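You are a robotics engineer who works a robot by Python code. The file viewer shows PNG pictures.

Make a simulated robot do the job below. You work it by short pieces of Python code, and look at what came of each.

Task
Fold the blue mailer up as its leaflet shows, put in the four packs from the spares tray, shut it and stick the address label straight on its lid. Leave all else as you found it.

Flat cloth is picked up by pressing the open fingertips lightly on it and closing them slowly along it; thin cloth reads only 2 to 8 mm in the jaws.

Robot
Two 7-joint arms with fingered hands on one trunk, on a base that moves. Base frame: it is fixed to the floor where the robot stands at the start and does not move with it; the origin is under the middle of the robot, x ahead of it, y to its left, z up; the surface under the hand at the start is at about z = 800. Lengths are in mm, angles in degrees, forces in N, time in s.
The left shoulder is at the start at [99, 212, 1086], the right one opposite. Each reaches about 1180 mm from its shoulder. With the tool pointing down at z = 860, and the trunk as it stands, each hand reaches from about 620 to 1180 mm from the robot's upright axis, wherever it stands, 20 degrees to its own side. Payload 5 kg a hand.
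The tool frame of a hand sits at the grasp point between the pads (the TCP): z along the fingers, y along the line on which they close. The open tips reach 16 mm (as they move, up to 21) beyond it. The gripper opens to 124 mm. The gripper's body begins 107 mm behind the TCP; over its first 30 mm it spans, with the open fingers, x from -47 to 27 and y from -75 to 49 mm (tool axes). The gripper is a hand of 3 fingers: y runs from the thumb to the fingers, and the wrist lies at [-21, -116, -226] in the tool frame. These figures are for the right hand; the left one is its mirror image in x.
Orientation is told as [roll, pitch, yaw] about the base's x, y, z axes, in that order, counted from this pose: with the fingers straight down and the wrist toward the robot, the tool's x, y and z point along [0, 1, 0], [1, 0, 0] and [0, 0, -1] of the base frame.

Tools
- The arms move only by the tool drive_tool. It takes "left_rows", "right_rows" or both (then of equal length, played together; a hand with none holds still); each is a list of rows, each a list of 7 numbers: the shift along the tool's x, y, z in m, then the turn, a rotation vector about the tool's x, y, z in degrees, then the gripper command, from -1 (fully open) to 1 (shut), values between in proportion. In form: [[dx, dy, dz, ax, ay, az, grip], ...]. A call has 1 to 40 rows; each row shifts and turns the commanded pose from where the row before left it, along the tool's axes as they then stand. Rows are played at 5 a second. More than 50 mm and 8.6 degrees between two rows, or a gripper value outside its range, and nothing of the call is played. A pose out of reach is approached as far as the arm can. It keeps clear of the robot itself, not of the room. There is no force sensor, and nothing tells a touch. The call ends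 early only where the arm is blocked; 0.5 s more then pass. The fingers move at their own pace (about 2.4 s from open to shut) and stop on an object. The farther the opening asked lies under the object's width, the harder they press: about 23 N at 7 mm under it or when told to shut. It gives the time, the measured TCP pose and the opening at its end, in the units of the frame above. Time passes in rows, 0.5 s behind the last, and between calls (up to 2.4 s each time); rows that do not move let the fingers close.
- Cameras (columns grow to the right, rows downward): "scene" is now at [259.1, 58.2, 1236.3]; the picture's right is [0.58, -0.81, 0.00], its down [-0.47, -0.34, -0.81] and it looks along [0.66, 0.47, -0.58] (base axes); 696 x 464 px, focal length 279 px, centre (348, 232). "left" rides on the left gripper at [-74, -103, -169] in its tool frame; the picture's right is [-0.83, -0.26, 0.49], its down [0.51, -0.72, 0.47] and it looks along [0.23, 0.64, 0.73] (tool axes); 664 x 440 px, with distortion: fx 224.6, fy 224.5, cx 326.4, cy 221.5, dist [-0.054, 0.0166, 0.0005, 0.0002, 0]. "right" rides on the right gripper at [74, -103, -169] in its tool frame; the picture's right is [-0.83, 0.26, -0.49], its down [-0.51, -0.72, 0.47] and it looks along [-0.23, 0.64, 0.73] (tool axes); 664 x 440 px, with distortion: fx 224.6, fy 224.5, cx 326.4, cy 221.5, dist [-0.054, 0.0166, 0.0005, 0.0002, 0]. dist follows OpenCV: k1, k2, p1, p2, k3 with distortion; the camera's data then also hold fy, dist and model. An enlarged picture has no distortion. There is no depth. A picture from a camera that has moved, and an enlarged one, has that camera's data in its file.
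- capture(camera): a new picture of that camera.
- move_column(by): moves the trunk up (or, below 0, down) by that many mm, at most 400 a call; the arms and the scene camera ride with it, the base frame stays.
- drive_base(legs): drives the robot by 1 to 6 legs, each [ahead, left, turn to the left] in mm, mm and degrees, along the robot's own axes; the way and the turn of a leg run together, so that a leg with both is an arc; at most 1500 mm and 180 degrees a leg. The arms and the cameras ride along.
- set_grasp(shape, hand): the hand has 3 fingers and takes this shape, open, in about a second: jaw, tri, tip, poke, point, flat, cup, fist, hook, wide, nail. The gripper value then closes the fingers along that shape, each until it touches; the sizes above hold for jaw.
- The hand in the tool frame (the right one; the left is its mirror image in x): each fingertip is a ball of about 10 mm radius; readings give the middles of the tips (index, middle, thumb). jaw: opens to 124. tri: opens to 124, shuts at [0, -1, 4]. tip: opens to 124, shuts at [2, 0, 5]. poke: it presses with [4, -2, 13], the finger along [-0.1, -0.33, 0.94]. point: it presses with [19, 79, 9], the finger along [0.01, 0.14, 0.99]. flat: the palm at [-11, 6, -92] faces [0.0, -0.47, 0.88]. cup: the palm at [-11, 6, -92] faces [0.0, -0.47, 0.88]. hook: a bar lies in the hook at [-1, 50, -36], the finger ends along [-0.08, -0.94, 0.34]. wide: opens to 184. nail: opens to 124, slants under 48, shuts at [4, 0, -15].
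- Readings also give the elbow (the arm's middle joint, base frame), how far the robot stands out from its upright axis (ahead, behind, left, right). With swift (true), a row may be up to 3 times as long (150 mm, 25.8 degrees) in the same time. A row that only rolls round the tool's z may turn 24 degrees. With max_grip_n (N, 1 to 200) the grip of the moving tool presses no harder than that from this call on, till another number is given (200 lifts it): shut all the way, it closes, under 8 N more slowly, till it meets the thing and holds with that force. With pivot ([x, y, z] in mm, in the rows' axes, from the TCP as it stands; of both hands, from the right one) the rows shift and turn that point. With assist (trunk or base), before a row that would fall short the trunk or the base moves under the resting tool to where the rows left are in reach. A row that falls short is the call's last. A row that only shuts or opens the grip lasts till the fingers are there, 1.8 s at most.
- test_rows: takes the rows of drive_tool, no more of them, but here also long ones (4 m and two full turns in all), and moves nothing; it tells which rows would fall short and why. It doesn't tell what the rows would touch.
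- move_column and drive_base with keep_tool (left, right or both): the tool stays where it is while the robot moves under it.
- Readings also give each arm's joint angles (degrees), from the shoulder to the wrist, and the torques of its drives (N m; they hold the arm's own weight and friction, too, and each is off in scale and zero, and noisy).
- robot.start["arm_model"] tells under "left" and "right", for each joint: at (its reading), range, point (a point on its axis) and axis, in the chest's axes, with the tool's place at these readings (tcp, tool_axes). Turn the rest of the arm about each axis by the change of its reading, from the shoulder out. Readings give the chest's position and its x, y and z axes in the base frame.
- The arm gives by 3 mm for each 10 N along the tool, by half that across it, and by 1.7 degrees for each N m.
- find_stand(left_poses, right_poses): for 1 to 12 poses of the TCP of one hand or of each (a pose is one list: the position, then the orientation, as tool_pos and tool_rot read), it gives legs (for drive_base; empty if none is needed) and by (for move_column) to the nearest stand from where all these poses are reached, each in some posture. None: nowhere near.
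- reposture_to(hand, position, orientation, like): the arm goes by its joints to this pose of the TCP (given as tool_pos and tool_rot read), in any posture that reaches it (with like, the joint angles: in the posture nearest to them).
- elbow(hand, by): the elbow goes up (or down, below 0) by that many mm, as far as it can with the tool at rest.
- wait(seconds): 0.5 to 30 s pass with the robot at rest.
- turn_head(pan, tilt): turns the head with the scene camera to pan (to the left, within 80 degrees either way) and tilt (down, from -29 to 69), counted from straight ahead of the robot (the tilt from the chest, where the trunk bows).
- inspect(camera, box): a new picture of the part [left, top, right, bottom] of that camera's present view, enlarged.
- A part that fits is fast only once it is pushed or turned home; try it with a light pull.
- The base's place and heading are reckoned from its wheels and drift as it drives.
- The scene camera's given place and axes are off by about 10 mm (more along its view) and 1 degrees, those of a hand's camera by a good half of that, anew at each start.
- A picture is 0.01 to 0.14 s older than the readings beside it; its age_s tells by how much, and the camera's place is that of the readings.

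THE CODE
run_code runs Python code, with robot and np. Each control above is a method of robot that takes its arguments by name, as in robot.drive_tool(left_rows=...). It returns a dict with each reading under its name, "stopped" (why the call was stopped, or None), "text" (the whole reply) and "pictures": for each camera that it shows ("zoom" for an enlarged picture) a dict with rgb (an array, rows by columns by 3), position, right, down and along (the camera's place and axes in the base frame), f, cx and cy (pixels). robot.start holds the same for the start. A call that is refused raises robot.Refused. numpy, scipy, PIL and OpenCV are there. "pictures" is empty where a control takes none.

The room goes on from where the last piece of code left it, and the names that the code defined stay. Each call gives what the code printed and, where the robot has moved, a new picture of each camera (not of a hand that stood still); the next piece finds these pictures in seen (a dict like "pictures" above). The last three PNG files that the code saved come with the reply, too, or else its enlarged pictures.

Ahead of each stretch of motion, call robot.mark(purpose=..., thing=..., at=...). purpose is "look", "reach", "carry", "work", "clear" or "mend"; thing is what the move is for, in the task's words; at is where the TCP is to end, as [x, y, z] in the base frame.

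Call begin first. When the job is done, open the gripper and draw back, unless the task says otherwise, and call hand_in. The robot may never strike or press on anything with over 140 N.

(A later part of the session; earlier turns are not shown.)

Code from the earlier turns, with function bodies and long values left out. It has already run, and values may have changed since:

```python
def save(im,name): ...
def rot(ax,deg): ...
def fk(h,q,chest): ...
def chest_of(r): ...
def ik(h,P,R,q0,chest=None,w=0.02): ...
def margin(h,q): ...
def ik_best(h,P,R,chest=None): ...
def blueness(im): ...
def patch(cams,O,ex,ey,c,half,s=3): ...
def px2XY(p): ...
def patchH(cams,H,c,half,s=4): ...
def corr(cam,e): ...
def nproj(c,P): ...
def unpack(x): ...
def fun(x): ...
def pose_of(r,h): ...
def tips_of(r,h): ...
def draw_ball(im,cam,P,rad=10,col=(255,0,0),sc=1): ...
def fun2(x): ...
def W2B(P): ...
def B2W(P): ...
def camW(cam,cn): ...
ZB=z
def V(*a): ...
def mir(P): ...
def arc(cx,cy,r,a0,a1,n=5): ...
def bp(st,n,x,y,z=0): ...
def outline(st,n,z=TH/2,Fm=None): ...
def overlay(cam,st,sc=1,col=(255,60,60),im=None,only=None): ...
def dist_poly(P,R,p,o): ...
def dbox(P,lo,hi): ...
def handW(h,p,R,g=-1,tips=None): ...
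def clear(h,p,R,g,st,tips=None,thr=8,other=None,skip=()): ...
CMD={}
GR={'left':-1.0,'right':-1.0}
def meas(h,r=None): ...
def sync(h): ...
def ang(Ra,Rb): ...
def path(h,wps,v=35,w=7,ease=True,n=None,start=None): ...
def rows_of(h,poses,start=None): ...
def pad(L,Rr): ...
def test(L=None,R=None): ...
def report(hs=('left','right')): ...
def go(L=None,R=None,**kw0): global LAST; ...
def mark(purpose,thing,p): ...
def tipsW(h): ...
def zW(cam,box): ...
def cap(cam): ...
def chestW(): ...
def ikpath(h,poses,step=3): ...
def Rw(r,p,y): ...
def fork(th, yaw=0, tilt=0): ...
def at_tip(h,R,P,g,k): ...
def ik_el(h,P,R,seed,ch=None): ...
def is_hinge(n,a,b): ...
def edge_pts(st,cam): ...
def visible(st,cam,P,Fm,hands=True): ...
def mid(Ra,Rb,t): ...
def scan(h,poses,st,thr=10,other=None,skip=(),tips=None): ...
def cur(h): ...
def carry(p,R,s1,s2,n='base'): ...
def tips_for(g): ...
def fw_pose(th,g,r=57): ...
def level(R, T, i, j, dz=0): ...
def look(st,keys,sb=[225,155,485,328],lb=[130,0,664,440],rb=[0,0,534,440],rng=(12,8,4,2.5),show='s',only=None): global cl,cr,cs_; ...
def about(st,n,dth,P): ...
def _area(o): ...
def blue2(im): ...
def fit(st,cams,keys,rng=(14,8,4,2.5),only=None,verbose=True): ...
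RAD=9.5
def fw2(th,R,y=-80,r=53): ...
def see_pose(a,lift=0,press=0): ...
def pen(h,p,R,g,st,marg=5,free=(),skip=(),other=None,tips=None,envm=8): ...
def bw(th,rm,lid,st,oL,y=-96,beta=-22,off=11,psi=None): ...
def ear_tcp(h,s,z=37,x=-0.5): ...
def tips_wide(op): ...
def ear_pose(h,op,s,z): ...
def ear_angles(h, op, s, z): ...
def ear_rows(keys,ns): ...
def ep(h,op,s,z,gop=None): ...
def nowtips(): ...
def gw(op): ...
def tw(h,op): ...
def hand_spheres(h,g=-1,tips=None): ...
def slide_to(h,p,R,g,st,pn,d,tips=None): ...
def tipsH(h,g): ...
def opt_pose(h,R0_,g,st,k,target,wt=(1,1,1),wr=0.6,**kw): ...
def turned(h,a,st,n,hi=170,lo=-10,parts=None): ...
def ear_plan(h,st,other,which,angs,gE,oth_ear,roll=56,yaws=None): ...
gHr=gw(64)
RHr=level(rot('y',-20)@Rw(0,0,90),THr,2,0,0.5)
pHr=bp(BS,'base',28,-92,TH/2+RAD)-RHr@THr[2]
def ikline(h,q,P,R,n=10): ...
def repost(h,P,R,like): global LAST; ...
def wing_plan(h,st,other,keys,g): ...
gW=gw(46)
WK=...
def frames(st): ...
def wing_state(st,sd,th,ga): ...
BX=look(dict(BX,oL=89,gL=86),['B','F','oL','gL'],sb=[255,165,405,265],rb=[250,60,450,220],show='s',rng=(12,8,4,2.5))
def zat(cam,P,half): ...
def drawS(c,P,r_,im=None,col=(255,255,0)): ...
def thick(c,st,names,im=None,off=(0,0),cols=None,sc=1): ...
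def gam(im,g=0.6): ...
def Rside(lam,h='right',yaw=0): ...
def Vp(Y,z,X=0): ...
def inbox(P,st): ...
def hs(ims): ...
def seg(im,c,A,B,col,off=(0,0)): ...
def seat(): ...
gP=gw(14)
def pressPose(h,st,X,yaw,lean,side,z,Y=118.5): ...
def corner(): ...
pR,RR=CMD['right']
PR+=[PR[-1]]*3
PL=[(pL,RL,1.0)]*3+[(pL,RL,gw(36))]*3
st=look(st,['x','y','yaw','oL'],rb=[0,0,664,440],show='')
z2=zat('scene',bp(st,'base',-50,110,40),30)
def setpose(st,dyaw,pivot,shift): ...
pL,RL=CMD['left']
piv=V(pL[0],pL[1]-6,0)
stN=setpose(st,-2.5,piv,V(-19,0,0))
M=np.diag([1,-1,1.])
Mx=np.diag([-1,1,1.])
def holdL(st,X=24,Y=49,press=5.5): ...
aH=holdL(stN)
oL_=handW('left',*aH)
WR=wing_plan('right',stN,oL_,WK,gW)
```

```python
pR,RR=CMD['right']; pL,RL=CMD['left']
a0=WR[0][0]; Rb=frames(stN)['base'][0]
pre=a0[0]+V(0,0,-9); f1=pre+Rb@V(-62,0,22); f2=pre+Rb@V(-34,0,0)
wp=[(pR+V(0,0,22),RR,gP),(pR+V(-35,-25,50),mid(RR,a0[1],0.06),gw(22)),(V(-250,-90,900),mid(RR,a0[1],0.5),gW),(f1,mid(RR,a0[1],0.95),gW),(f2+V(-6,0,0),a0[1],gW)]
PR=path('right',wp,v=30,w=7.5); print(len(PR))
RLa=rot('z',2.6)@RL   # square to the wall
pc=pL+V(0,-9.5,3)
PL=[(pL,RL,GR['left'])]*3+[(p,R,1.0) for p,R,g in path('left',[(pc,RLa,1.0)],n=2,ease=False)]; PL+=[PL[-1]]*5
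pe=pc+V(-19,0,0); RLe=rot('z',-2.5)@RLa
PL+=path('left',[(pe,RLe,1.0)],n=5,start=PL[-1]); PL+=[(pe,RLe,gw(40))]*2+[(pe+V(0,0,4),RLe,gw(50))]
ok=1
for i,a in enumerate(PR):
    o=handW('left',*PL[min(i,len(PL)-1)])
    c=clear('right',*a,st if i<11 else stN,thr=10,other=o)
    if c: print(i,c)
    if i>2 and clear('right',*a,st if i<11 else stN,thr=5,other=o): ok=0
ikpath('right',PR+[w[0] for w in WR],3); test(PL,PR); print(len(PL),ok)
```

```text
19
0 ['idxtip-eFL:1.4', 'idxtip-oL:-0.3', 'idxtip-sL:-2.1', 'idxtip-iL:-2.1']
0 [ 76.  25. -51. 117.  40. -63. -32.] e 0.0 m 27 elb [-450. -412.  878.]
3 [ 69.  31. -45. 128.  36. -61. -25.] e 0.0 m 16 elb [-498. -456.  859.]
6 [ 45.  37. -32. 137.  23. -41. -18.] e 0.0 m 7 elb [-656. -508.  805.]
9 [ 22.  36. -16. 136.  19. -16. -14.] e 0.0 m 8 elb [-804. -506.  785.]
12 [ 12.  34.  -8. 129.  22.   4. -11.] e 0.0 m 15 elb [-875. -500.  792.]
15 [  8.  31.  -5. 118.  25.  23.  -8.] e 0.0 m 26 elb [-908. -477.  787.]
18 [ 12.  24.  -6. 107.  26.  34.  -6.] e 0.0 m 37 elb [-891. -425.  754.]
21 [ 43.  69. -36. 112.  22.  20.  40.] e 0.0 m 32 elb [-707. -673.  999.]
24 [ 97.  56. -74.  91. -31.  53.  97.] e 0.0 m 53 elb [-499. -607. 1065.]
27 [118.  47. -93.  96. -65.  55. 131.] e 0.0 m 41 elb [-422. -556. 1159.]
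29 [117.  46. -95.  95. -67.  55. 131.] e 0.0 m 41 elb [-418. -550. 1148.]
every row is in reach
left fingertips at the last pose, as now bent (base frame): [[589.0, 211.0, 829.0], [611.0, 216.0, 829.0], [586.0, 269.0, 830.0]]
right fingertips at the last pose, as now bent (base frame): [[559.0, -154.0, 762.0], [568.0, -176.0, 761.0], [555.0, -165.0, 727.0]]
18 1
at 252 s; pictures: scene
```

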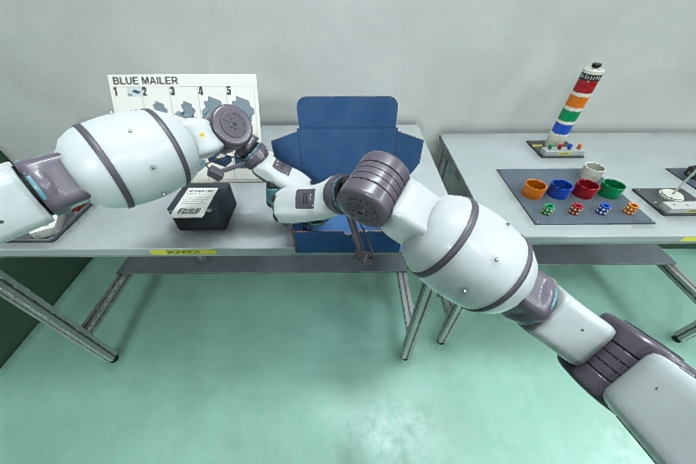

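```python
wp=[(pR+V(0,0,22),RR,gP),(pR+V(-28,-40,50),mid(RR,a0[1],0.05),gw(22)),(V(-232,-150,900),mid(RR,a0[1],0.45),gW),(f1+V(0,0,12),mid(RR,a0[1],0.92),gW),(f2+V(-6,0,0),a0[1],gW)]
PR=path('right',wp,v=30,w=7.5); ok=1
for i,a in enumerate(PR):
    o=handW('left',*PL[min(i,len(PL)-1)])
    c=clear('right',*a,st if i<11 else stN,thr=10,other=o)
    if c: print(i,c)
    if i>2 and clear('right',*a,st if i<11 else stN,thr=5,other=o): ok=0
ikpath('right',PR,3)
if ok:
    mark('reach','right side wall of the blue mailer',PR[-1][0])
    go(PL,PR,max_grip_n=200)
    st=look(stN,['x','y','yaw','F','B','lid','eFR','eBR','oR'],rb=[0,0,664,440],show='s'); print(st)
    print(inbox(tipsW('right'),st).round(1),inbox(tipsW('left'),st).round(1))
    z2=zat('scene',bp(st,'base',0,115,30),50); save(gam(z2['rgb']),'a_s.png')
```

```text
0 ['idxtip-eFL:1.3', 'idxtip-oL:-0.4', 'idxtip-sL:-2.2', 'idxtip-iL:-2.2']
0 [ 76.  25. -51. 117.  40. -63. -32.] e 0.0 m 27 elb [-450. -412.  878.]
3 [ 71.  32. -46. 126.  40. -61. -28.] e 0.0 m 18 elb [-487. -466.  875.]
6 [ 55.  43. -35. 134.  36. -46. -24.] e 0.0 m 10 elb [-601. -542.  857.]
9 [ 32.  47. -19. 135.  32. -24. -20.] e 0.0 m 9 elb [-737. -577.  847.]
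12 [ 14.  44.  -7. 130.  33.   0. -18.] e 0.0 m 14 elb [-845. -560.  834.]
15 [  8.  36.  -6. 119.  34.  24. -15.] e 0.0 m 25 elb [-897. -513.  808.]
18 [ 12.  28. -10. 107.  34.  36. -13.] e 0.0 m 37 elb [-882. -454.  766.]
t 256.7
left W [-102.7  105.9  832.3] err [ 0.5  0.5 -0.5] aerr 0.2 open 46.8 tips [[-7.5, 34.2, 6.5], [15.0, 35.3, 5.6], [-0.4, -35.6, 4.2]] 
   q [105.7, 43.8, -81.4, 88.1, -70.9, 64.3, 123.4] tq [52.62, 4.81, 20.99, 4.58, 1.08, -0.18, 0.39] elb [-419.  495. 1085.]
right W [-230.5 -280.7  745.4] err [-1.5  1.3  0.5] aerr 0.2 open 46.8 tips [[8.5, 32.8, 5.0], [-15.5, 32.9, 4.6], [0.5, -33.9, 3.3]] 
   q [11.5, 26.8, -8.8, 107.1, 31.9, 35.4, -11.0] tq [10.24, 12.43, 6.44, 20.5, -0.05, 2.15, 0.02] elb [-887. -444.  766.]
{'x': -104.7, 'y': -15.6, 'yaw': 2.0, 'F': 87.8, 'B': 88.3, 'lid': -1.3, 'eFR': 93.7, 'eBR': 94.3, 'oR': 0.0} n 709 med 0.67
{'x': -104.7, 'y': -15.6, 'yaw': 2.0, 'F': 87.8, 'B': 88.3, 'lid': -1.3, 'eFL': 91, 'eFR': 93.7, 'eBL': 91, 'eBR': 94.3, 'oL': 90.9, 'roll': 0, 'gL': 90, 'dL': -5, 'oR': 0.0}
[[-125.5 -251.   -26.8]
 [-122.9 -274.8  -26.8]
 [-137.6 -260.2  -92.3]] [[ -3.8  87.8  22.1]
 [ 18.6  85.   23. ]
 [  8.4 156.9  24.3]]
at 257 s; pictures: scene, right, left, v_s.png, a_s.png
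```

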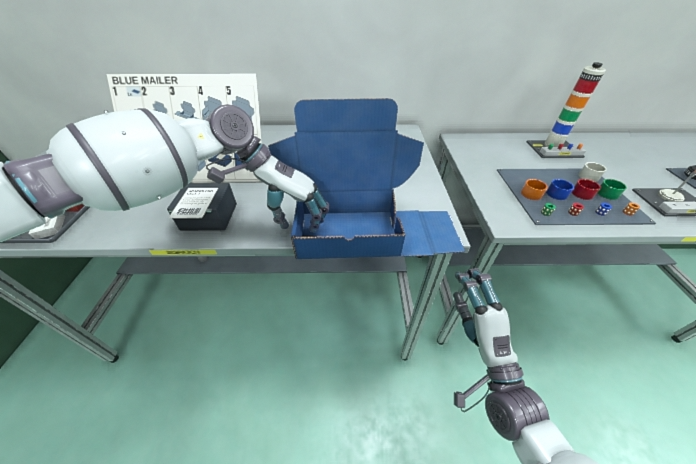

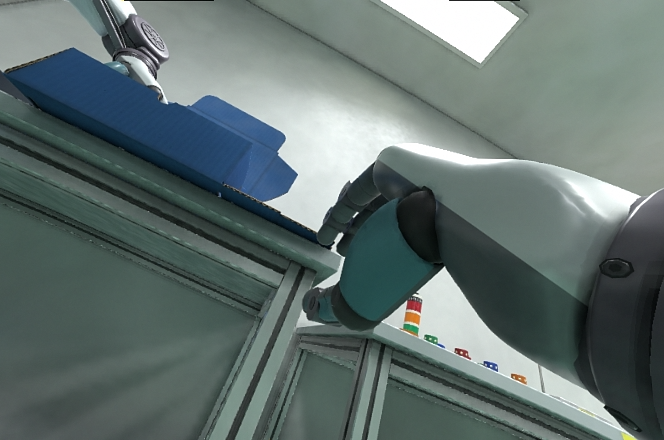

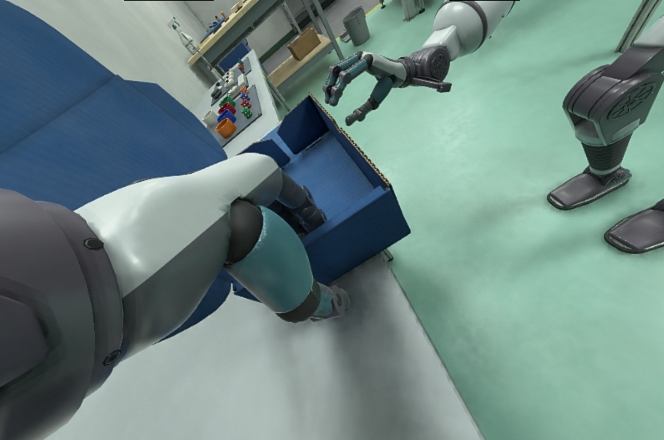

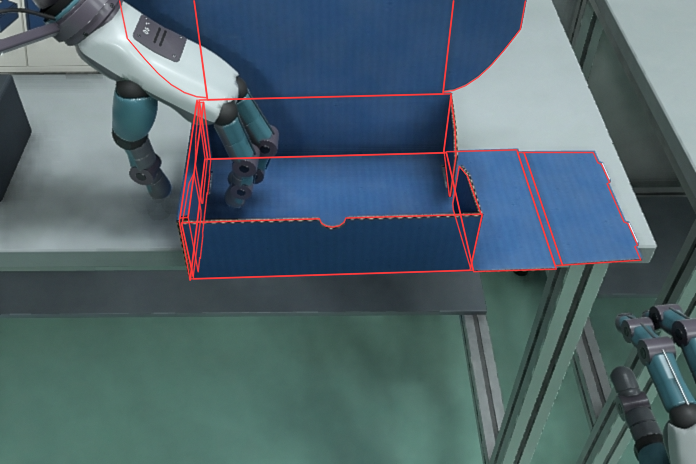

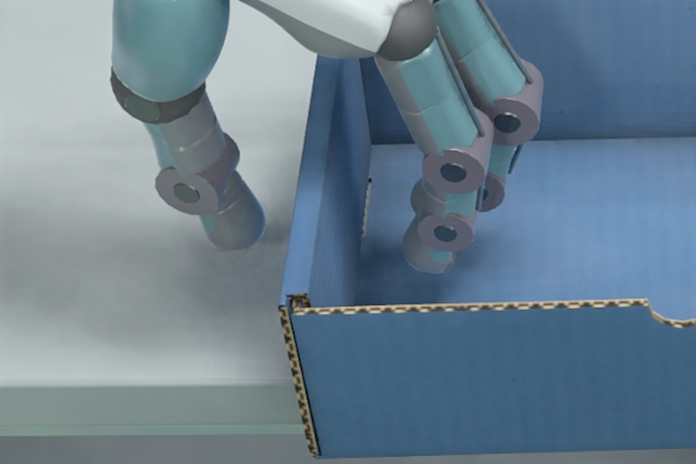

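```python
BX.update(st)
pL,RL=CMD['left']
PL=[(pL+V(0,-1,-3),RL,1.0)]*6
pe=pL+V(-5,-1,-3); RLe=rot('z',-6)@RL
PL+=path('left',[(pe,RLe,1.0)],n=5,start=PL[-1]); PL+=[PL[-1]]
mark('mend','blue mailer',pe)
go(PL,None)
st=look(dict(st,x=st['x']-13,yaw=-2.5),['x','y','yaw'],rb=[0,0,664,440],rng=(20,12,8,4,2.5),show='s'); print(st, bp(st,'base',-76,-260,0))
```

```text
t 259.4
left W [-107.5  104.2  829.6] err [ 0.7 -0.1 -0.2] aerr 0.4 open 3.8 tips [[-8.4, 10.4, 5.7], [15.8, 7.5, 3.7], [0.1, -14.3, 3.7]] 
   q [105.3, 42.9, -81.0, 87.0, -69.3, 67.3, 117.8] tq [54.12, 4.27, 20.57, 4.13, 0.93, -0.16, 0.33] elb [-417.  491. 1078.]
{'x': -114.9, 'y': -14.4, 'yaw': -0.9} n 660 med 0.71
{'x': -114.9, 'y': -14.4, 'yaw': -0.9, 'F': 87.8, 'B': 88.3, 'lid': -1.3, 'eFL': 91, 'eFR': 93.7, 'eBL': 91, 'eBR': 94.3, 'oL': 90.9, 'roll': 0, 'gL': 90, 'dL': -5, 'oR': 0.0} [-194.97 -273.17  803.72]
at 259 s; pictures: scene, left, v_s.png
```

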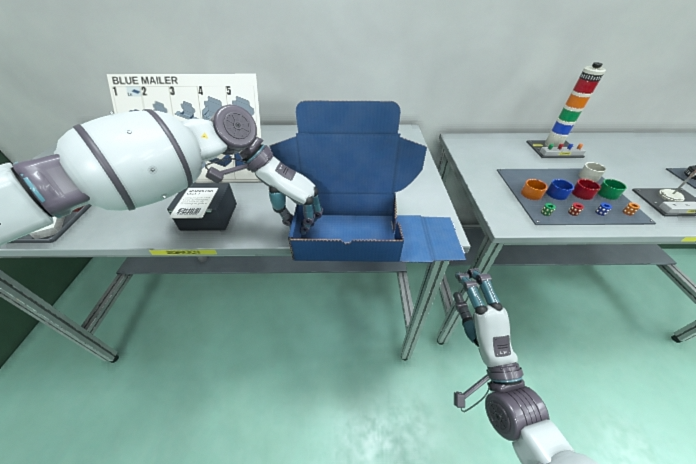

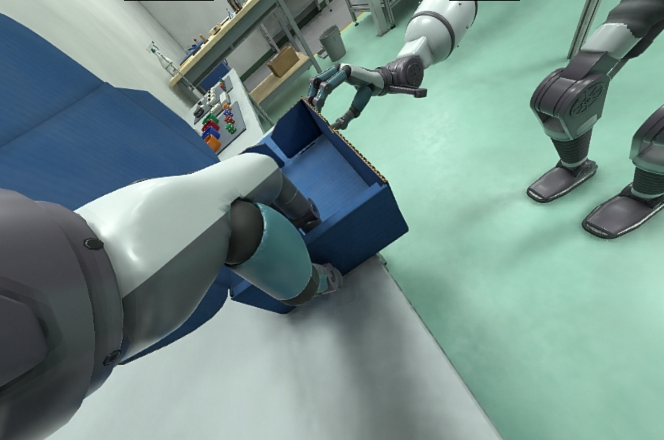

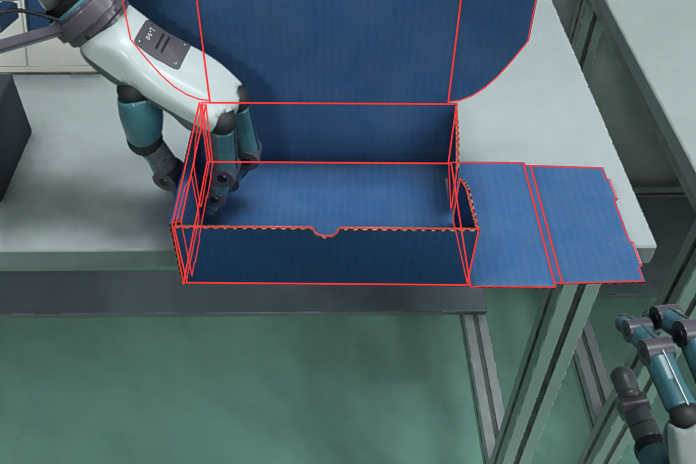

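```python
BX.update(st)
pL,RL=CMD['left']
aH=holdL(st,X=25); aHu=(aH[0]+V(0,0,22),aH[1],gHr)
wp=[(pL+V(0,0,3),RL,gw(40)),(pL+V(-3,-2,52),mid(RL,aH[1],0.2),gw(56)),(V(pL[0]-4,pL[1]-36,904),mid(RL,aH[1],0.6),gHr),(aH[0]+V(-10,0,62),mid(RL,aH[1],0.95),gHr),aHu,aH]
PL=[(pL,RL,gw(40))]*2+path('left',wp,v=24,w=6,start=(pL,RL,gw(40))); print(len(PL))
for i,a in enumerate(PL):
    c=clear('left',*a,st,thr=9)
    if c: print(i,c)
ikpath('left',PL,4)
mark('reach','base of the blue mailer',aH[0])
go(PL,None)
st=look(st,['x','y','yaw','F','B'],rb=[0,0,664,440],show='s'); print(st, inbox(tipsW('left'),st).round(1))
```

```text
13
7 ['thbtip-sL:5.5', 'thbtip-iL:5.5']
11 ['thbtip-table:6.1', 'thbtip-base:3.2']
12 ['thbtip-table:-3.6', 'thbtip-base:-6.5']
0 [105.  43. -81.  87. -69.  68. 118.] e 0.0 m 47 elb [-417.  492. 1082.]
4 [108.  45. -80.  92. -70.  66. 121.] e 0.0 m 49 elb [-426.  508. 1103.]
8 [107.  45. -81. 102. -87.  50. 134.] e 0.0 m 38 elb [-426.  507. 1098.]
12 [103.  44. -83.  99. -91.  44. 132.] e 0.0 m 40 elb [-427.  498. 1066.]
t 263.8
left W [-89.6  32.9 820.5] err [-0.5 -1.3  5.8] aerr 0.4 open 62.2 tips [[-7.7, 41.3, 5.1], [16.3, 41.1, 4.5], [1.5, -41.2, 3.8]] 
   q [104.2, 44.1, -84.2, 99.4, -90.8, 44.1, 132.4] tq [41.94, 5.75, 14.35, 3.68, 0.11, 0.46, 0.28] elb [-423.  499. 1075.]
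{'x': -115.7, 'y': -11.0, 'yaw': -1.3, 'F': 87.4, 'B': 88.1} n 649 med 0.81
{'x': -115.7, 'y': -11.0, 'yaw': -1.3, 'F': 87.4, 'B': 88.1, 'lid': -1.3, 'eFL': 91, 'eFR': 93.7, 'eBL': 91, 'eBR': 94.3, 'oL': 90.9, 'roll': 0, 'gL': 90, 'dL': -5, 'oR': 0.0} [[20.1  2.9 11. ]
 [42.5  3.7 19.6]
 [27.2 85.6 12.1]]
at 264 s; pictures: scene, left, v_s.png
```

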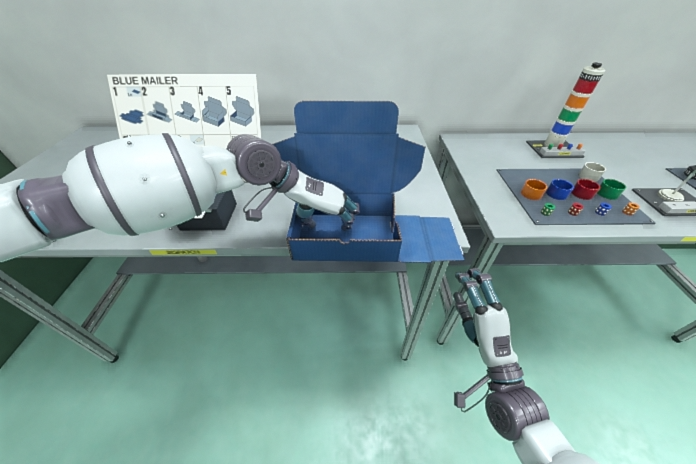

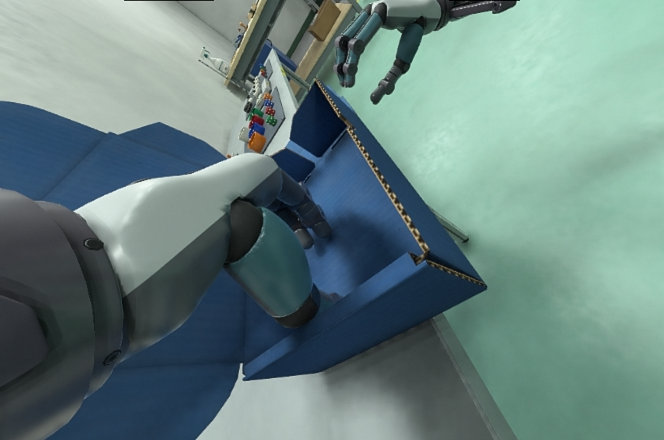

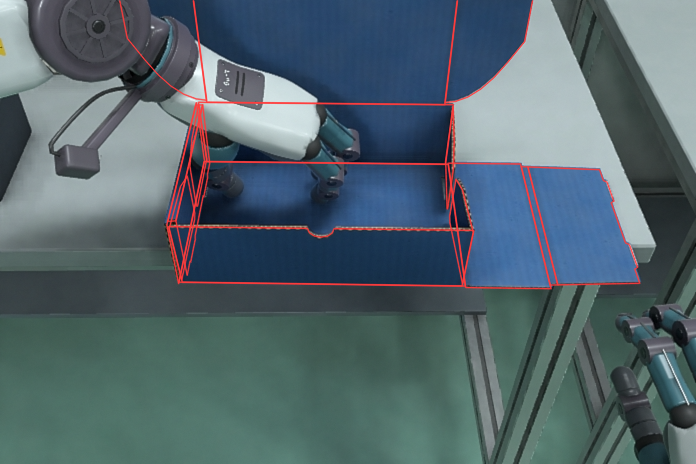

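```python
BX.update(st)
oL_=handW('left',*meas('left'),gHr)
WR=wing_plan('right',st,oL_,WK+[(90,75,90,0,-14,48)],gW)
a0=WR[0][0]; Rb=frames(st)['base'][0]
pre=a0[0]+V(0,0,-8)
PR=path('right',[(pre+Rb@V(-14,0,0),a0[1],gW),(pre+V(0,0,2),a0[1],gW)]+[w[0] for w in WR[1:6]],v=18,w=5); print(len(PR))
for i,a in enumerate(PR[:8]):
    c=clear('right',*a,st,thr=8,other=oL_)
    if c: print(i,c)
ikpath('right',PR,3); test(None,PR)
```

```text
0 0 [ -3.  -1.  -7.   3. -12.  -1.] ['idx-iR:-0.1'] [[-57.0, -259.0, -18.0], [-51.0, -284.0, -18.0], [-67.0, -270.0, -83.0]]
20 4 [-1. -4. -5.  7. -7.  4.] ['idx-iR:1.0'] [[-54.0, -255.0, 39.0], [-40.0, -276.0, 38.0], [-68.0, -271.0, -24.0]]
40 7 [-0. -2. -1.  2. -1.  1.] ['idxtip-iR:1.1'] [[-46.0, -225.0, 88.0], [-27.0, -241.0, 87.0], [-64.0, -258.0, 33.0]]
60 8 [0. 0. 0. 0. 0. 0.] ['idxtip-iR:-1.0'] [[-35.0, -185.0, 117.0], [-12.0, -194.0, 116.0], [-43.0, -229.0, 68.0]]
78 9 [0. 0. 0. 0. 0. 0.] ['idxtip-iR:-0.9'] [[-24.0, -144.0, 129.0], [1.0, -146.0, 128.0], [-21.0, -194.0, 84.0]]
90 11 [-0. -0.  0. -0. -0. -1.] ['midtip-iR:-1.2'] [[-16.0, -114.0, 128.0], [9.0, -114.0, 127.0], [-7.0, -167.0, 89.0]]
90 23 [-0. -0.  0. -0. -1. -0.] ['midtip-iR:-1.2'] [[-14.0, -94.0, 119.0], [11.0, -94.0, 119.0], [-5.0, -155.0, 92.0]]
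90 35 [-0. -0.  0. -0. -1. -0.] ['midtip-iR:-1.2'] [[-14.0, -80.0, 104.0], [11.0, -80.0, 104.0], [-5.0, -145.0, 93.0]]
90 46 [ 0.  0.  0. -0. -1.  0.] ['midtip-iR:-1.2'] [[-14.0, -72.0, 87.0], [11.0, -72.0, 86.0], [-5.0, -138.0, 86.0]]
90 57 [-0. -1.  1. -1. -1. -0.] ['thb-oR:2.2', 'thb-sR:2.2', 'midtip-iR:-1.3'] [[-14.0, -73.0, 68.0], [11.0, -73.0, 68.0], [-5.0, -139.0, 70.0]]
90 67 [ 0.  0.  0.  0. -0.  0.] ['thb-oR:2.5', 'thb-sR:2.5', 'midtip-iR:-1.1'] [[-14.0, -76.0, 51.0], [11.0, -76.0, 50.0], [-5.0, -142.0, 52.0]]
90 75 [ 0.  0.  0.  0. -0.  0.] ['midtip-iR:-1.1'] [[-14.0, -84.0, 38.0], [11.0, -83.0, 37.0], [-5.0, -150.0, 39.0]]
23
1 ['mid-iR:7.8']
2 ['mid-iR:2.3']
3 ['midtip-table:7.0', 'idx-iR:-8.0']
4 ['midtip-table:5.1', 'idxtip-iR:-8.4']
5 ['midtip-iR:4.1']
7 ['thb-iR:4.0']
0 [ 13.  27. -10. 106.  33.  36. -11.] e 0.0 m 38 elb [-876. -449.  762.]
3 [ 18.  31. -11. 105.  34.  32.  -7.] e 0.0 m 39 elb [-838. -472.  767.]
6 [ 21.  45. -16. 108.  36.  28.   5.] e 0.0 m 36 elb [-802. -567.  835.]
9 [ 29.  60. -24. 111.  36.  25.  19.] e 0.0 m 33 elb [-751. -640.  926.]
12 [ 50.  71. -43. 111.  25.  22.  39.] e 0.0 m 33 elb [-692. -676. 1016.]
15 [ 75.  71. -64. 106.   1.  29.  67.] e 0.0 m 38 elb [-633. -674. 1055.]
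18 [ 90.  65. -73.  99. -14.  42.  83.] e 0.0 m 45 elb [-569. -651. 1066.]
21 [100.  57. -79.  92. -25.  51.  92.] e 0.0 m 52 elb [-501. -614. 1080.]
22 [102.  56. -80.  91. -26.  52.  94.] e 0.0 m 53 elb [-491. -607. 1084.]
every row is in reach
right fingertips at the last pose, as now bent (base frame): [[613.0, 10.0, 932.0], [637.0, 15.0, 932.0], [632.0, -42.0, 893.0]]
at 264 s; pictures: scene
```

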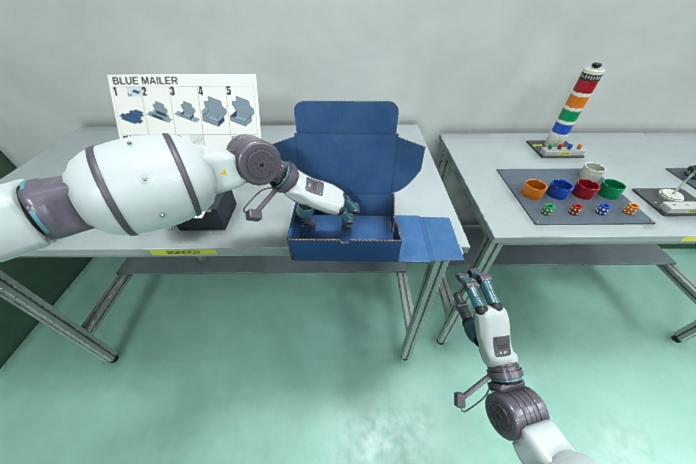

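```python
mark('work','right side wall of the blue mailer',PR[-1][0])
go(None,PR); report(['left'])
st=look(WR[5][1],['x','y','yaw','oR','gR'],rb=[0,0,664,440],show='sl'); print(st, inbox(tipsW('right'),st).round(1))
```

```text
t 268.9
right W [-126.8 -154.5  917.6] err [-0.6 -0.5  2.2] aerr 0.4 open 48.0 tips [[8.8, 31.8, 3.3], [-16.1, 31.4, 4.8], [0.5, -33.9, 3.3]] 
   q [100.3, 55.6, -79.1, 90.9, -26.7, 52.7, 93.8] tq [51.91, 7.36, 17.69, 5.85, 1.46, -0.53, -0.12] elb [-490. -609. 1081.]
left W [-89.7  33.  820.8] err [-0.6 -1.2  6.1] aerr 0.6 open 64.7 tips [[-7.6, 41.6, 4.2], [16.3, 41.1, 4.5], [-0.8, -44.3, 3.2]] 
   q [104.1, 44.0, -84.4, 99.3, -91.0, 44.1, 132.4] tq [41.44, 5.77, 15.18, 3.07, 0.31, 0.15, 0.3] elb [-429.  496. 1076.]
{'x': -115.0, 'y': -11.3, 'yaw': -1.3, 'oR': 87.2, 'gR': 12.3} n 522 med 0.76
{'x': -115.0, 'y': -11.3, 'yaw': -1.3, 'F': 87.4, 'B': 88.1, 'lid': -1.3, 'eFL': 91, 'eFR': 93.7, 'eBL': 91, 'eBR': 94.3, 'oL': 90.9, 'roll': 0, 'gL': 90, 'dL': -5, 'oR': 87.2, 'gR': 12.3} [[ -17.2 -116.   130.5]
 [   7.7 -115.7  129.2]
 [  -9.2 -168.4   90.7]]
at 269 s; pictures: scene, right, v_l.png, v_s.png
```

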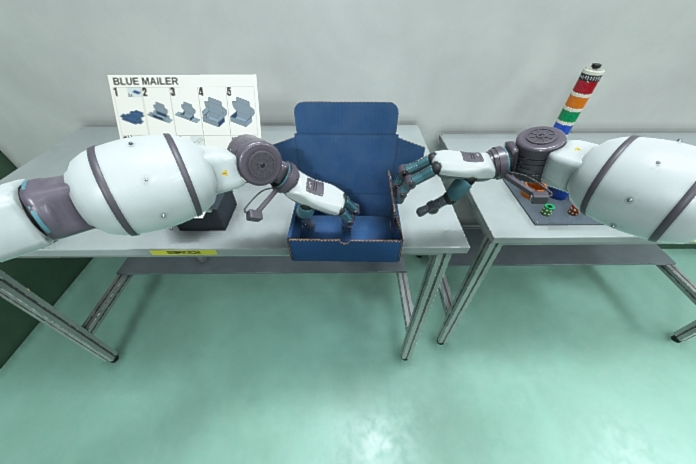

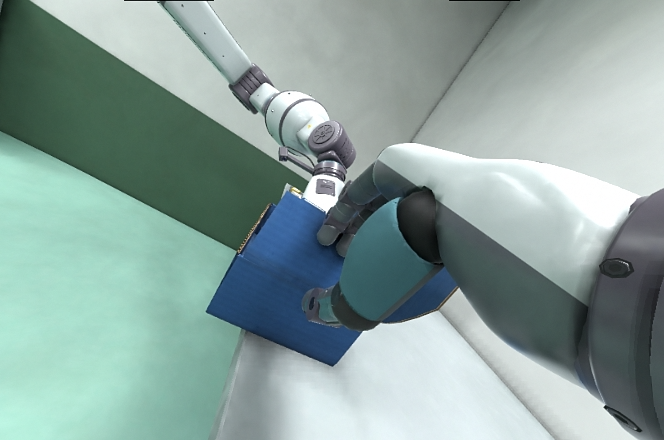

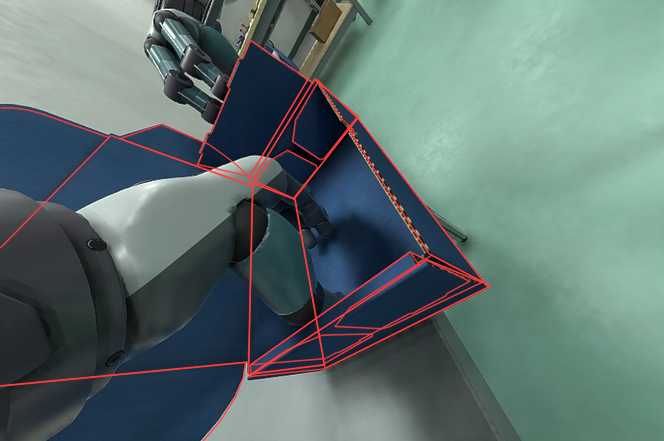

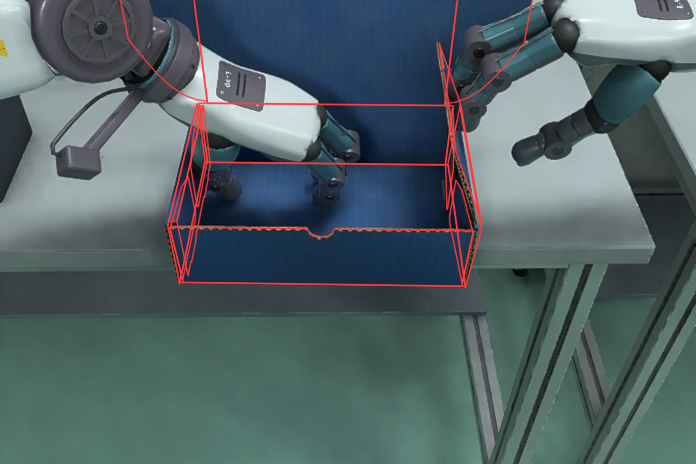

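```python
BX.update(st)
PR=path('right',[w[0] for w in WR[6:]],v=11,w=4.5); print(len(PR))
test(None,PR)
mark('work','right side wall of the blue mailer',PR[-1][0])
go(None,PR); report(['left'])
st=look(WR[-1][1],['x','y','yaw','oR','gR','F','B'],rb=[0,0,664,440],show='s'); print(st, inbox(tipsW('right'),st).round(1))
def cornerR():
    z2=zat('scene',bp(st,'base',-76,-115,68),20); z3=zat('right',bp(st,'base',-76,-118,70),30); z1=zat('left',bp(st,'base',-42,-108,10),30); z4=zat('left',bp(st,'base',-76,-119,72),20)
    save(hs([gam(z1['rgb']),gam(z4['rgb'])]),'a_l.png'); save(hs([gam(z2['rgb']),gam(z3['rgb'])]),'a_s.png')
cornerR()
```

```text
14
every row is in reach
right fingertips at the last pose, as now bent (base frame): [[609.0, 39.0, 843.0], [634.0, 44.0, 842.0], [631.0, -24.0, 844.0]]
t 272.3
right W [-123.7 -125.4  849.1] err [-0.5  2.   2.6] aerr 0.4 open 47.6 tips [[9.6, 34.0, 5.4], [-15.9, 33.7, 4.5], [0.5, -33.9, 3.3]] 
   q [120.4, 45.2, -102.5, 94.1, -61.9, 50.6, 126.8] tq [56.68, 3.08, 16.22, -1.84, 0.5, -0.55, -0.06] elb [-413. -547. 1172.]
left W [-90.5  34.2 820.7] err [-1.3  0.   6. ] aerr 0.6 open 62.9 tips [[-8.2, 40.8, 4.9], [16.3, 41.1, 4.5], [0.5, -42.7, 2.7]] 
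   q [103.8, 43.9, -84.5, 99.2, -91.2, 43.9, 132.4] tq [42.4, 4.49, 14.64, 2.95, 0.07, 0.21, 0.5] elb [-426.  498. 1076.]
{'x': -114.9, 'y': -11.1, 'yaw': -1.5, 'oR': 90.9, 'gR': 76.1, 'F': 87.1, 'B': 88.3} n 453 med 0.77
{'x': -114.9, 'y': -11.1, 'yaw': -1.5, 'F': 87.1, 'B': 88.3, 'lid': -1.3, 'eFL': 91, 'eFR': 93.7, 'eBL': 91, 'eBR': 94.3, 'oL': 90.9, 'roll': 0, 'gL': 90, 'dL': -5, 'oR': 90.9, 'gR': 76.1} [[ -15.6  -80.5   40. ]
 [   9.9  -80.6   41.1]
 [  -6.1 -148.3   42. ]]
at 272 s; pictures: scene, right, v_s.png, a_l.png, a_s.png
```

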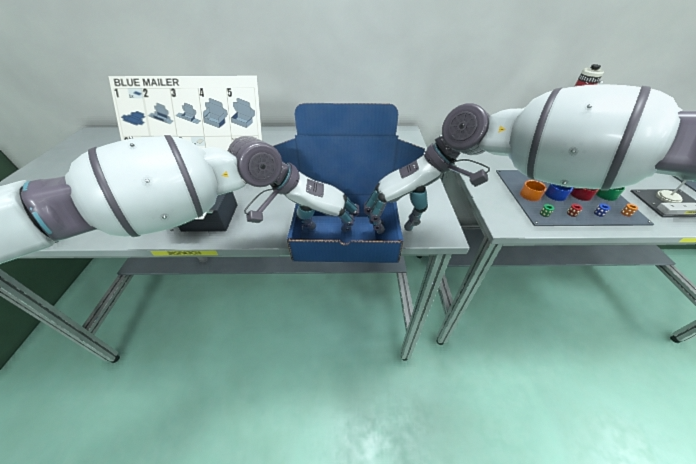

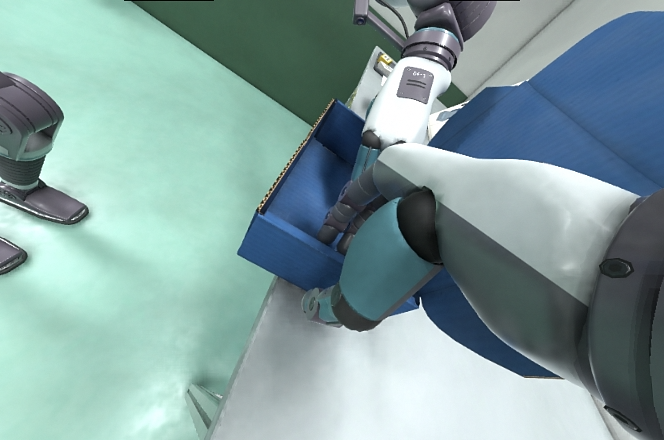

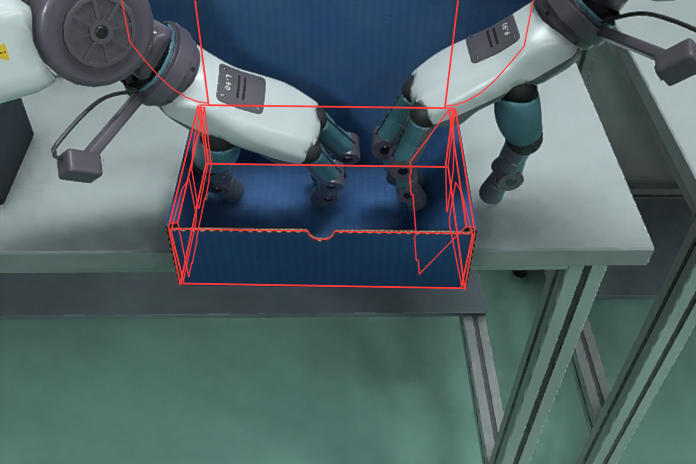

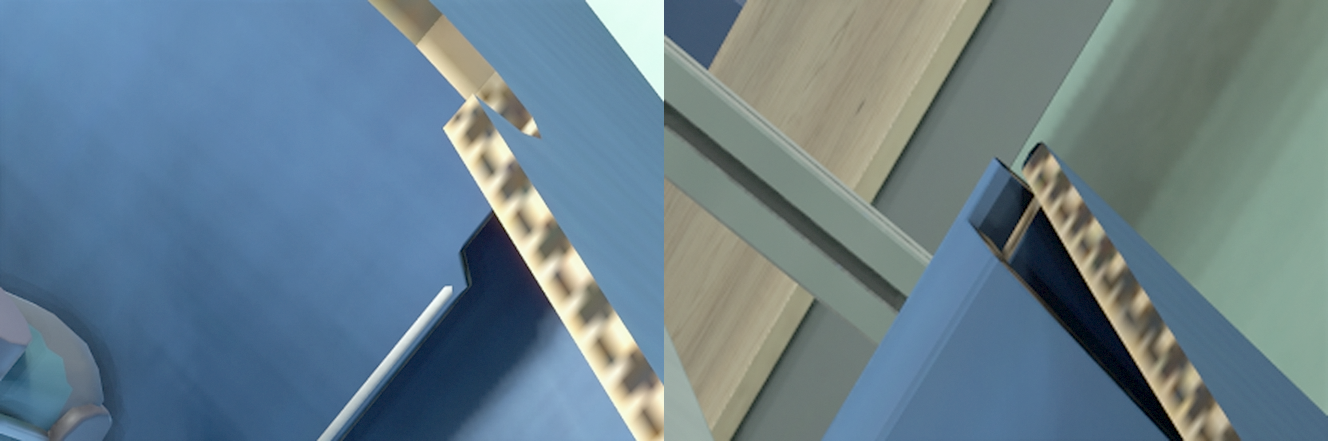

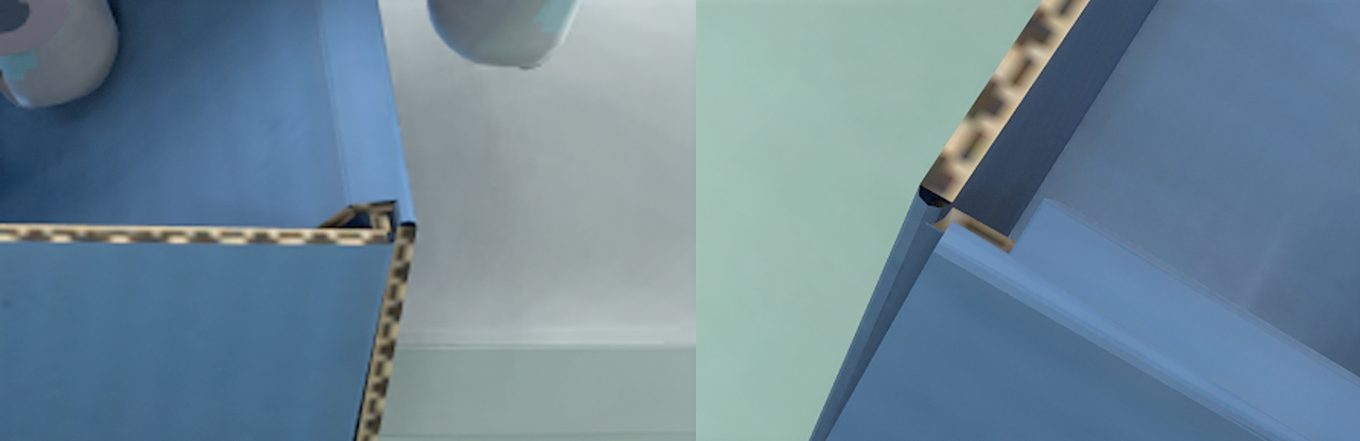

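```python
BX.update(st)
pR,RR=CMD['right']; pL,RL=CMD['left']
T0=tipsH('right',gW)[0]
def ptip(Y,z,X=-14): return bp(st,'base',X,Y,z)-RR@T0
PR=path('right',[(ptip(-88,24),RR,gW),(ptip(-93,16.5),RR,gW),(ptip(-102,17.5),RR,gW),(ptip(-111,19.5),RR,gW)],v=5,w=4.5); PR+=[PR[-1]]; print(len(PR))
PL=path('left',[(pL+V(0,0,-3),RL,GR['left'])],n=2,ease=False)
mark('work','right side wall of the blue mailer',PR[-1][0])
go(PL,PR)
st=look(dict(st,gR=85),['x','y','yaw','oR'],rb=[0,0,664,440],show=''); print(inbox(tipsW('right'),st).round(1))
cornerR()
```

```text
12
t 275.2
left W [-90.  30. 822.] err [-0.9 -4.2 10.3] aerr 0.8 open 63.3 tips [[-9.2, 43.1, 5.8], [16.3, 41.1, 4.5], [0.2, -39.4, 4.0]] 
   q [103.9, 43.5, -84.6, 99.2, -91.9, 43.8, 133.3] tq [36.05, 15.14, 10.61, -2.74, -1.59, 2.21, -0.12] elb [-422.  493. 1078.]
right W [-124.2 -147.2  830.7] err [-0.8  7.6  3. ] aerr 0.7 open 50.3 tips [[9.1, 35.6, 4.9], [-15.7, 35.5, 5.9], [0.5, -33.9, 3.3]] 
   q [118.3, 46.8, -101.9, 93.3, -61.2, 50.9, 123.4] tq [54.6, 11.91, 12.07, -6.9, -1.8, 3.72, -0.52] elb [-421. -556. 1162.]
{'x': -115.8, 'y': -18.6, 'yaw': -1.4, 'oR': 91.0} n 447 med 0.67
[[ -14.6  -93.2   22.5]
 [  10.2  -93.1   21.6]
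 [  -5.5 -162.6   23.3]]
at 275 s; pictures: scene, right, left, a_l.png, a_s.png
```

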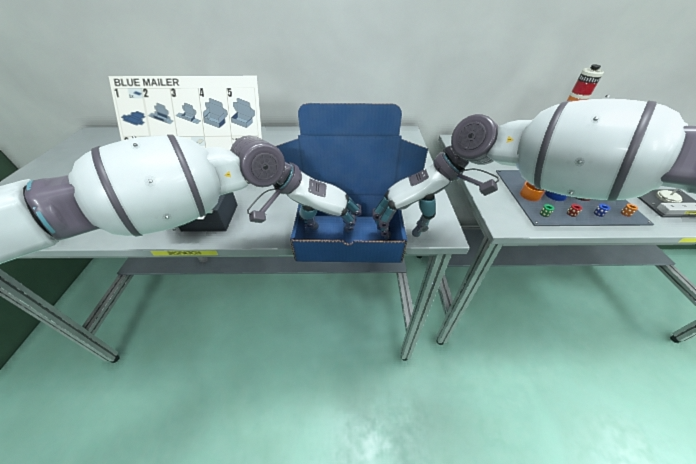

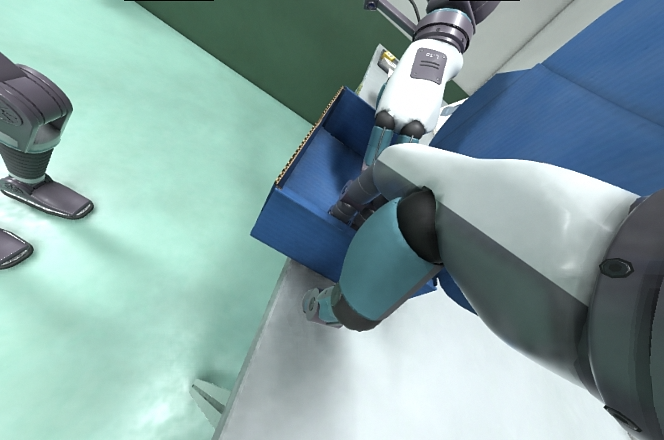

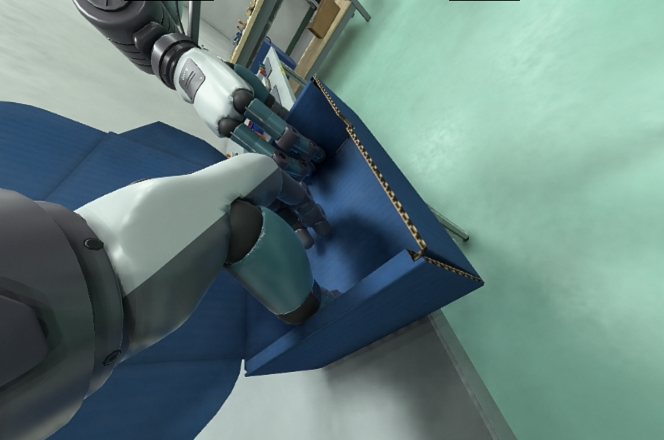

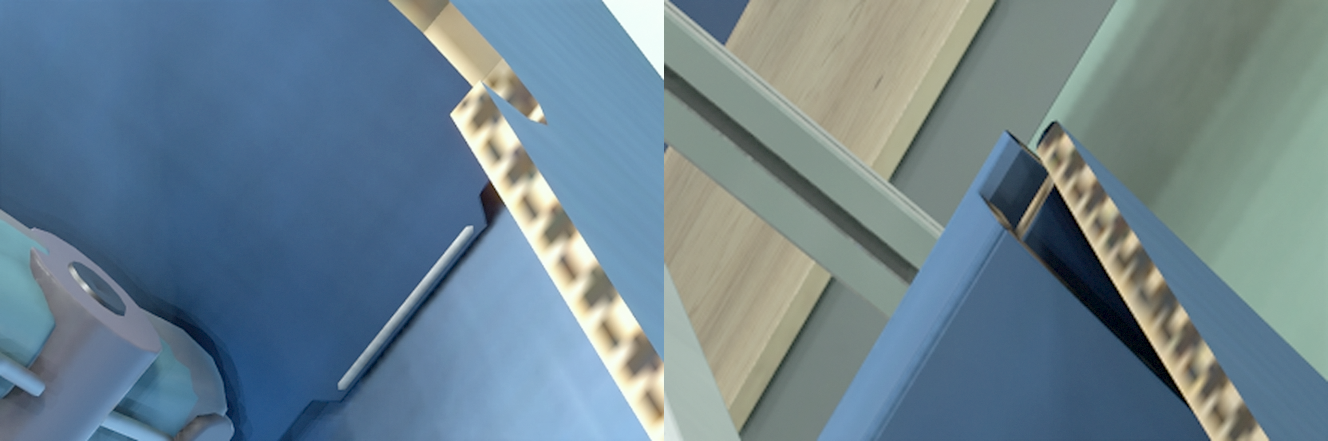

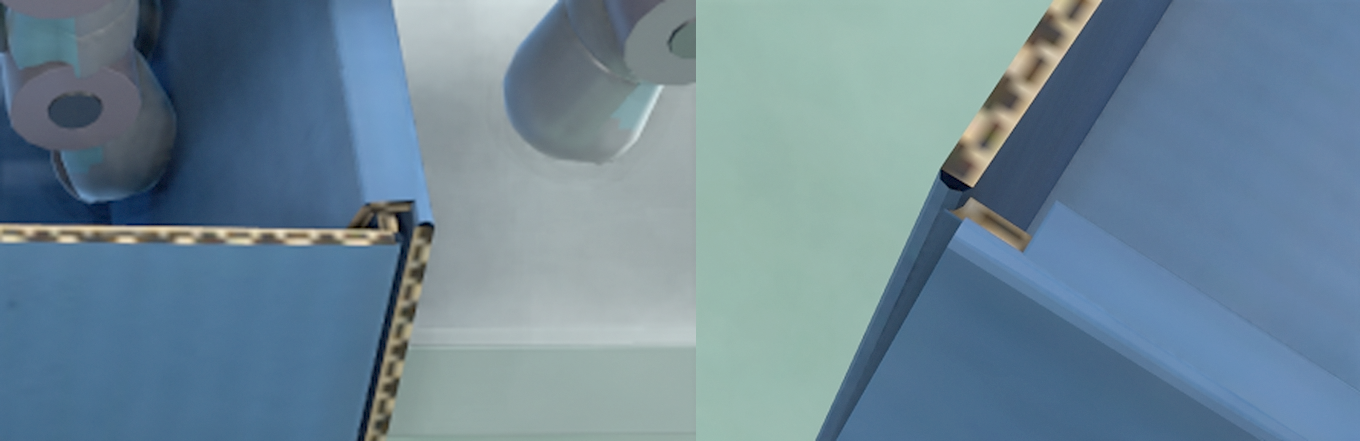

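```python
BX.update(st)
pR,RR=CMD['right']
PR=path('right',[(pR+V(0,-1,7.5),RR,gW)],n=4,ease=False); PR+=[PR[-1]]
mark('work','right side wall of the blue mailer',PR[-1][0])
go(None,PR); report(['left'])
st=look(st,['x','y','yaw','oR','gR','roll'],rb=[0,0,664,440],show=''); print(inbox(tipsW('right'),st).round(1))
cornerR()
```

```text
t 276.8
right W [-124.7 -152.9  833.7] err [-1.3  2.9 -1.5] aerr 0.2 open 44.1 tips [[7.9, 28.7, 4.6], [-16.7, 29.0, 3.9], [0.5, -33.9, 3.3]] 
   q [118.8, 47.1, -102.0, 93.3, -61.4, 51.7, 123.8] tq [64.11, 8.72, 20.2, -4.44, 0.03, 1.44, -0.42] elb [-422. -559. 1165.]
left W [-90.4  30.6 822.1] err [-1.2 -3.6 10.4] aerr 0.3 open 58.6 tips [[-8.0, 44.3, 5.1], [16.6, 39.5, 6.1], [-0.2, -33.7, 2.8]] 
   q [103.7, 43.7, -84.4, 99.2, -91.1, 43.6, 132.7] tq [35.76, 12.88, 10.88, -1.59, -1.5, 1.57, -0.21] elb [-421.  496. 1078.]
{'x': -114.9, 'y': -18.9, 'yaw': -1.2, 'oR': 91.3, 'gR': 92.4, 'roll': -0.6} n 461 med 0.76
[[ -15.  -105.8   24.3]
 [   9.6 -105.4   25. ]
 [  -7.3 -168.4   24.9]]
at 277 s; pictures: scene, right, left, a_l.png, a_s.png
```

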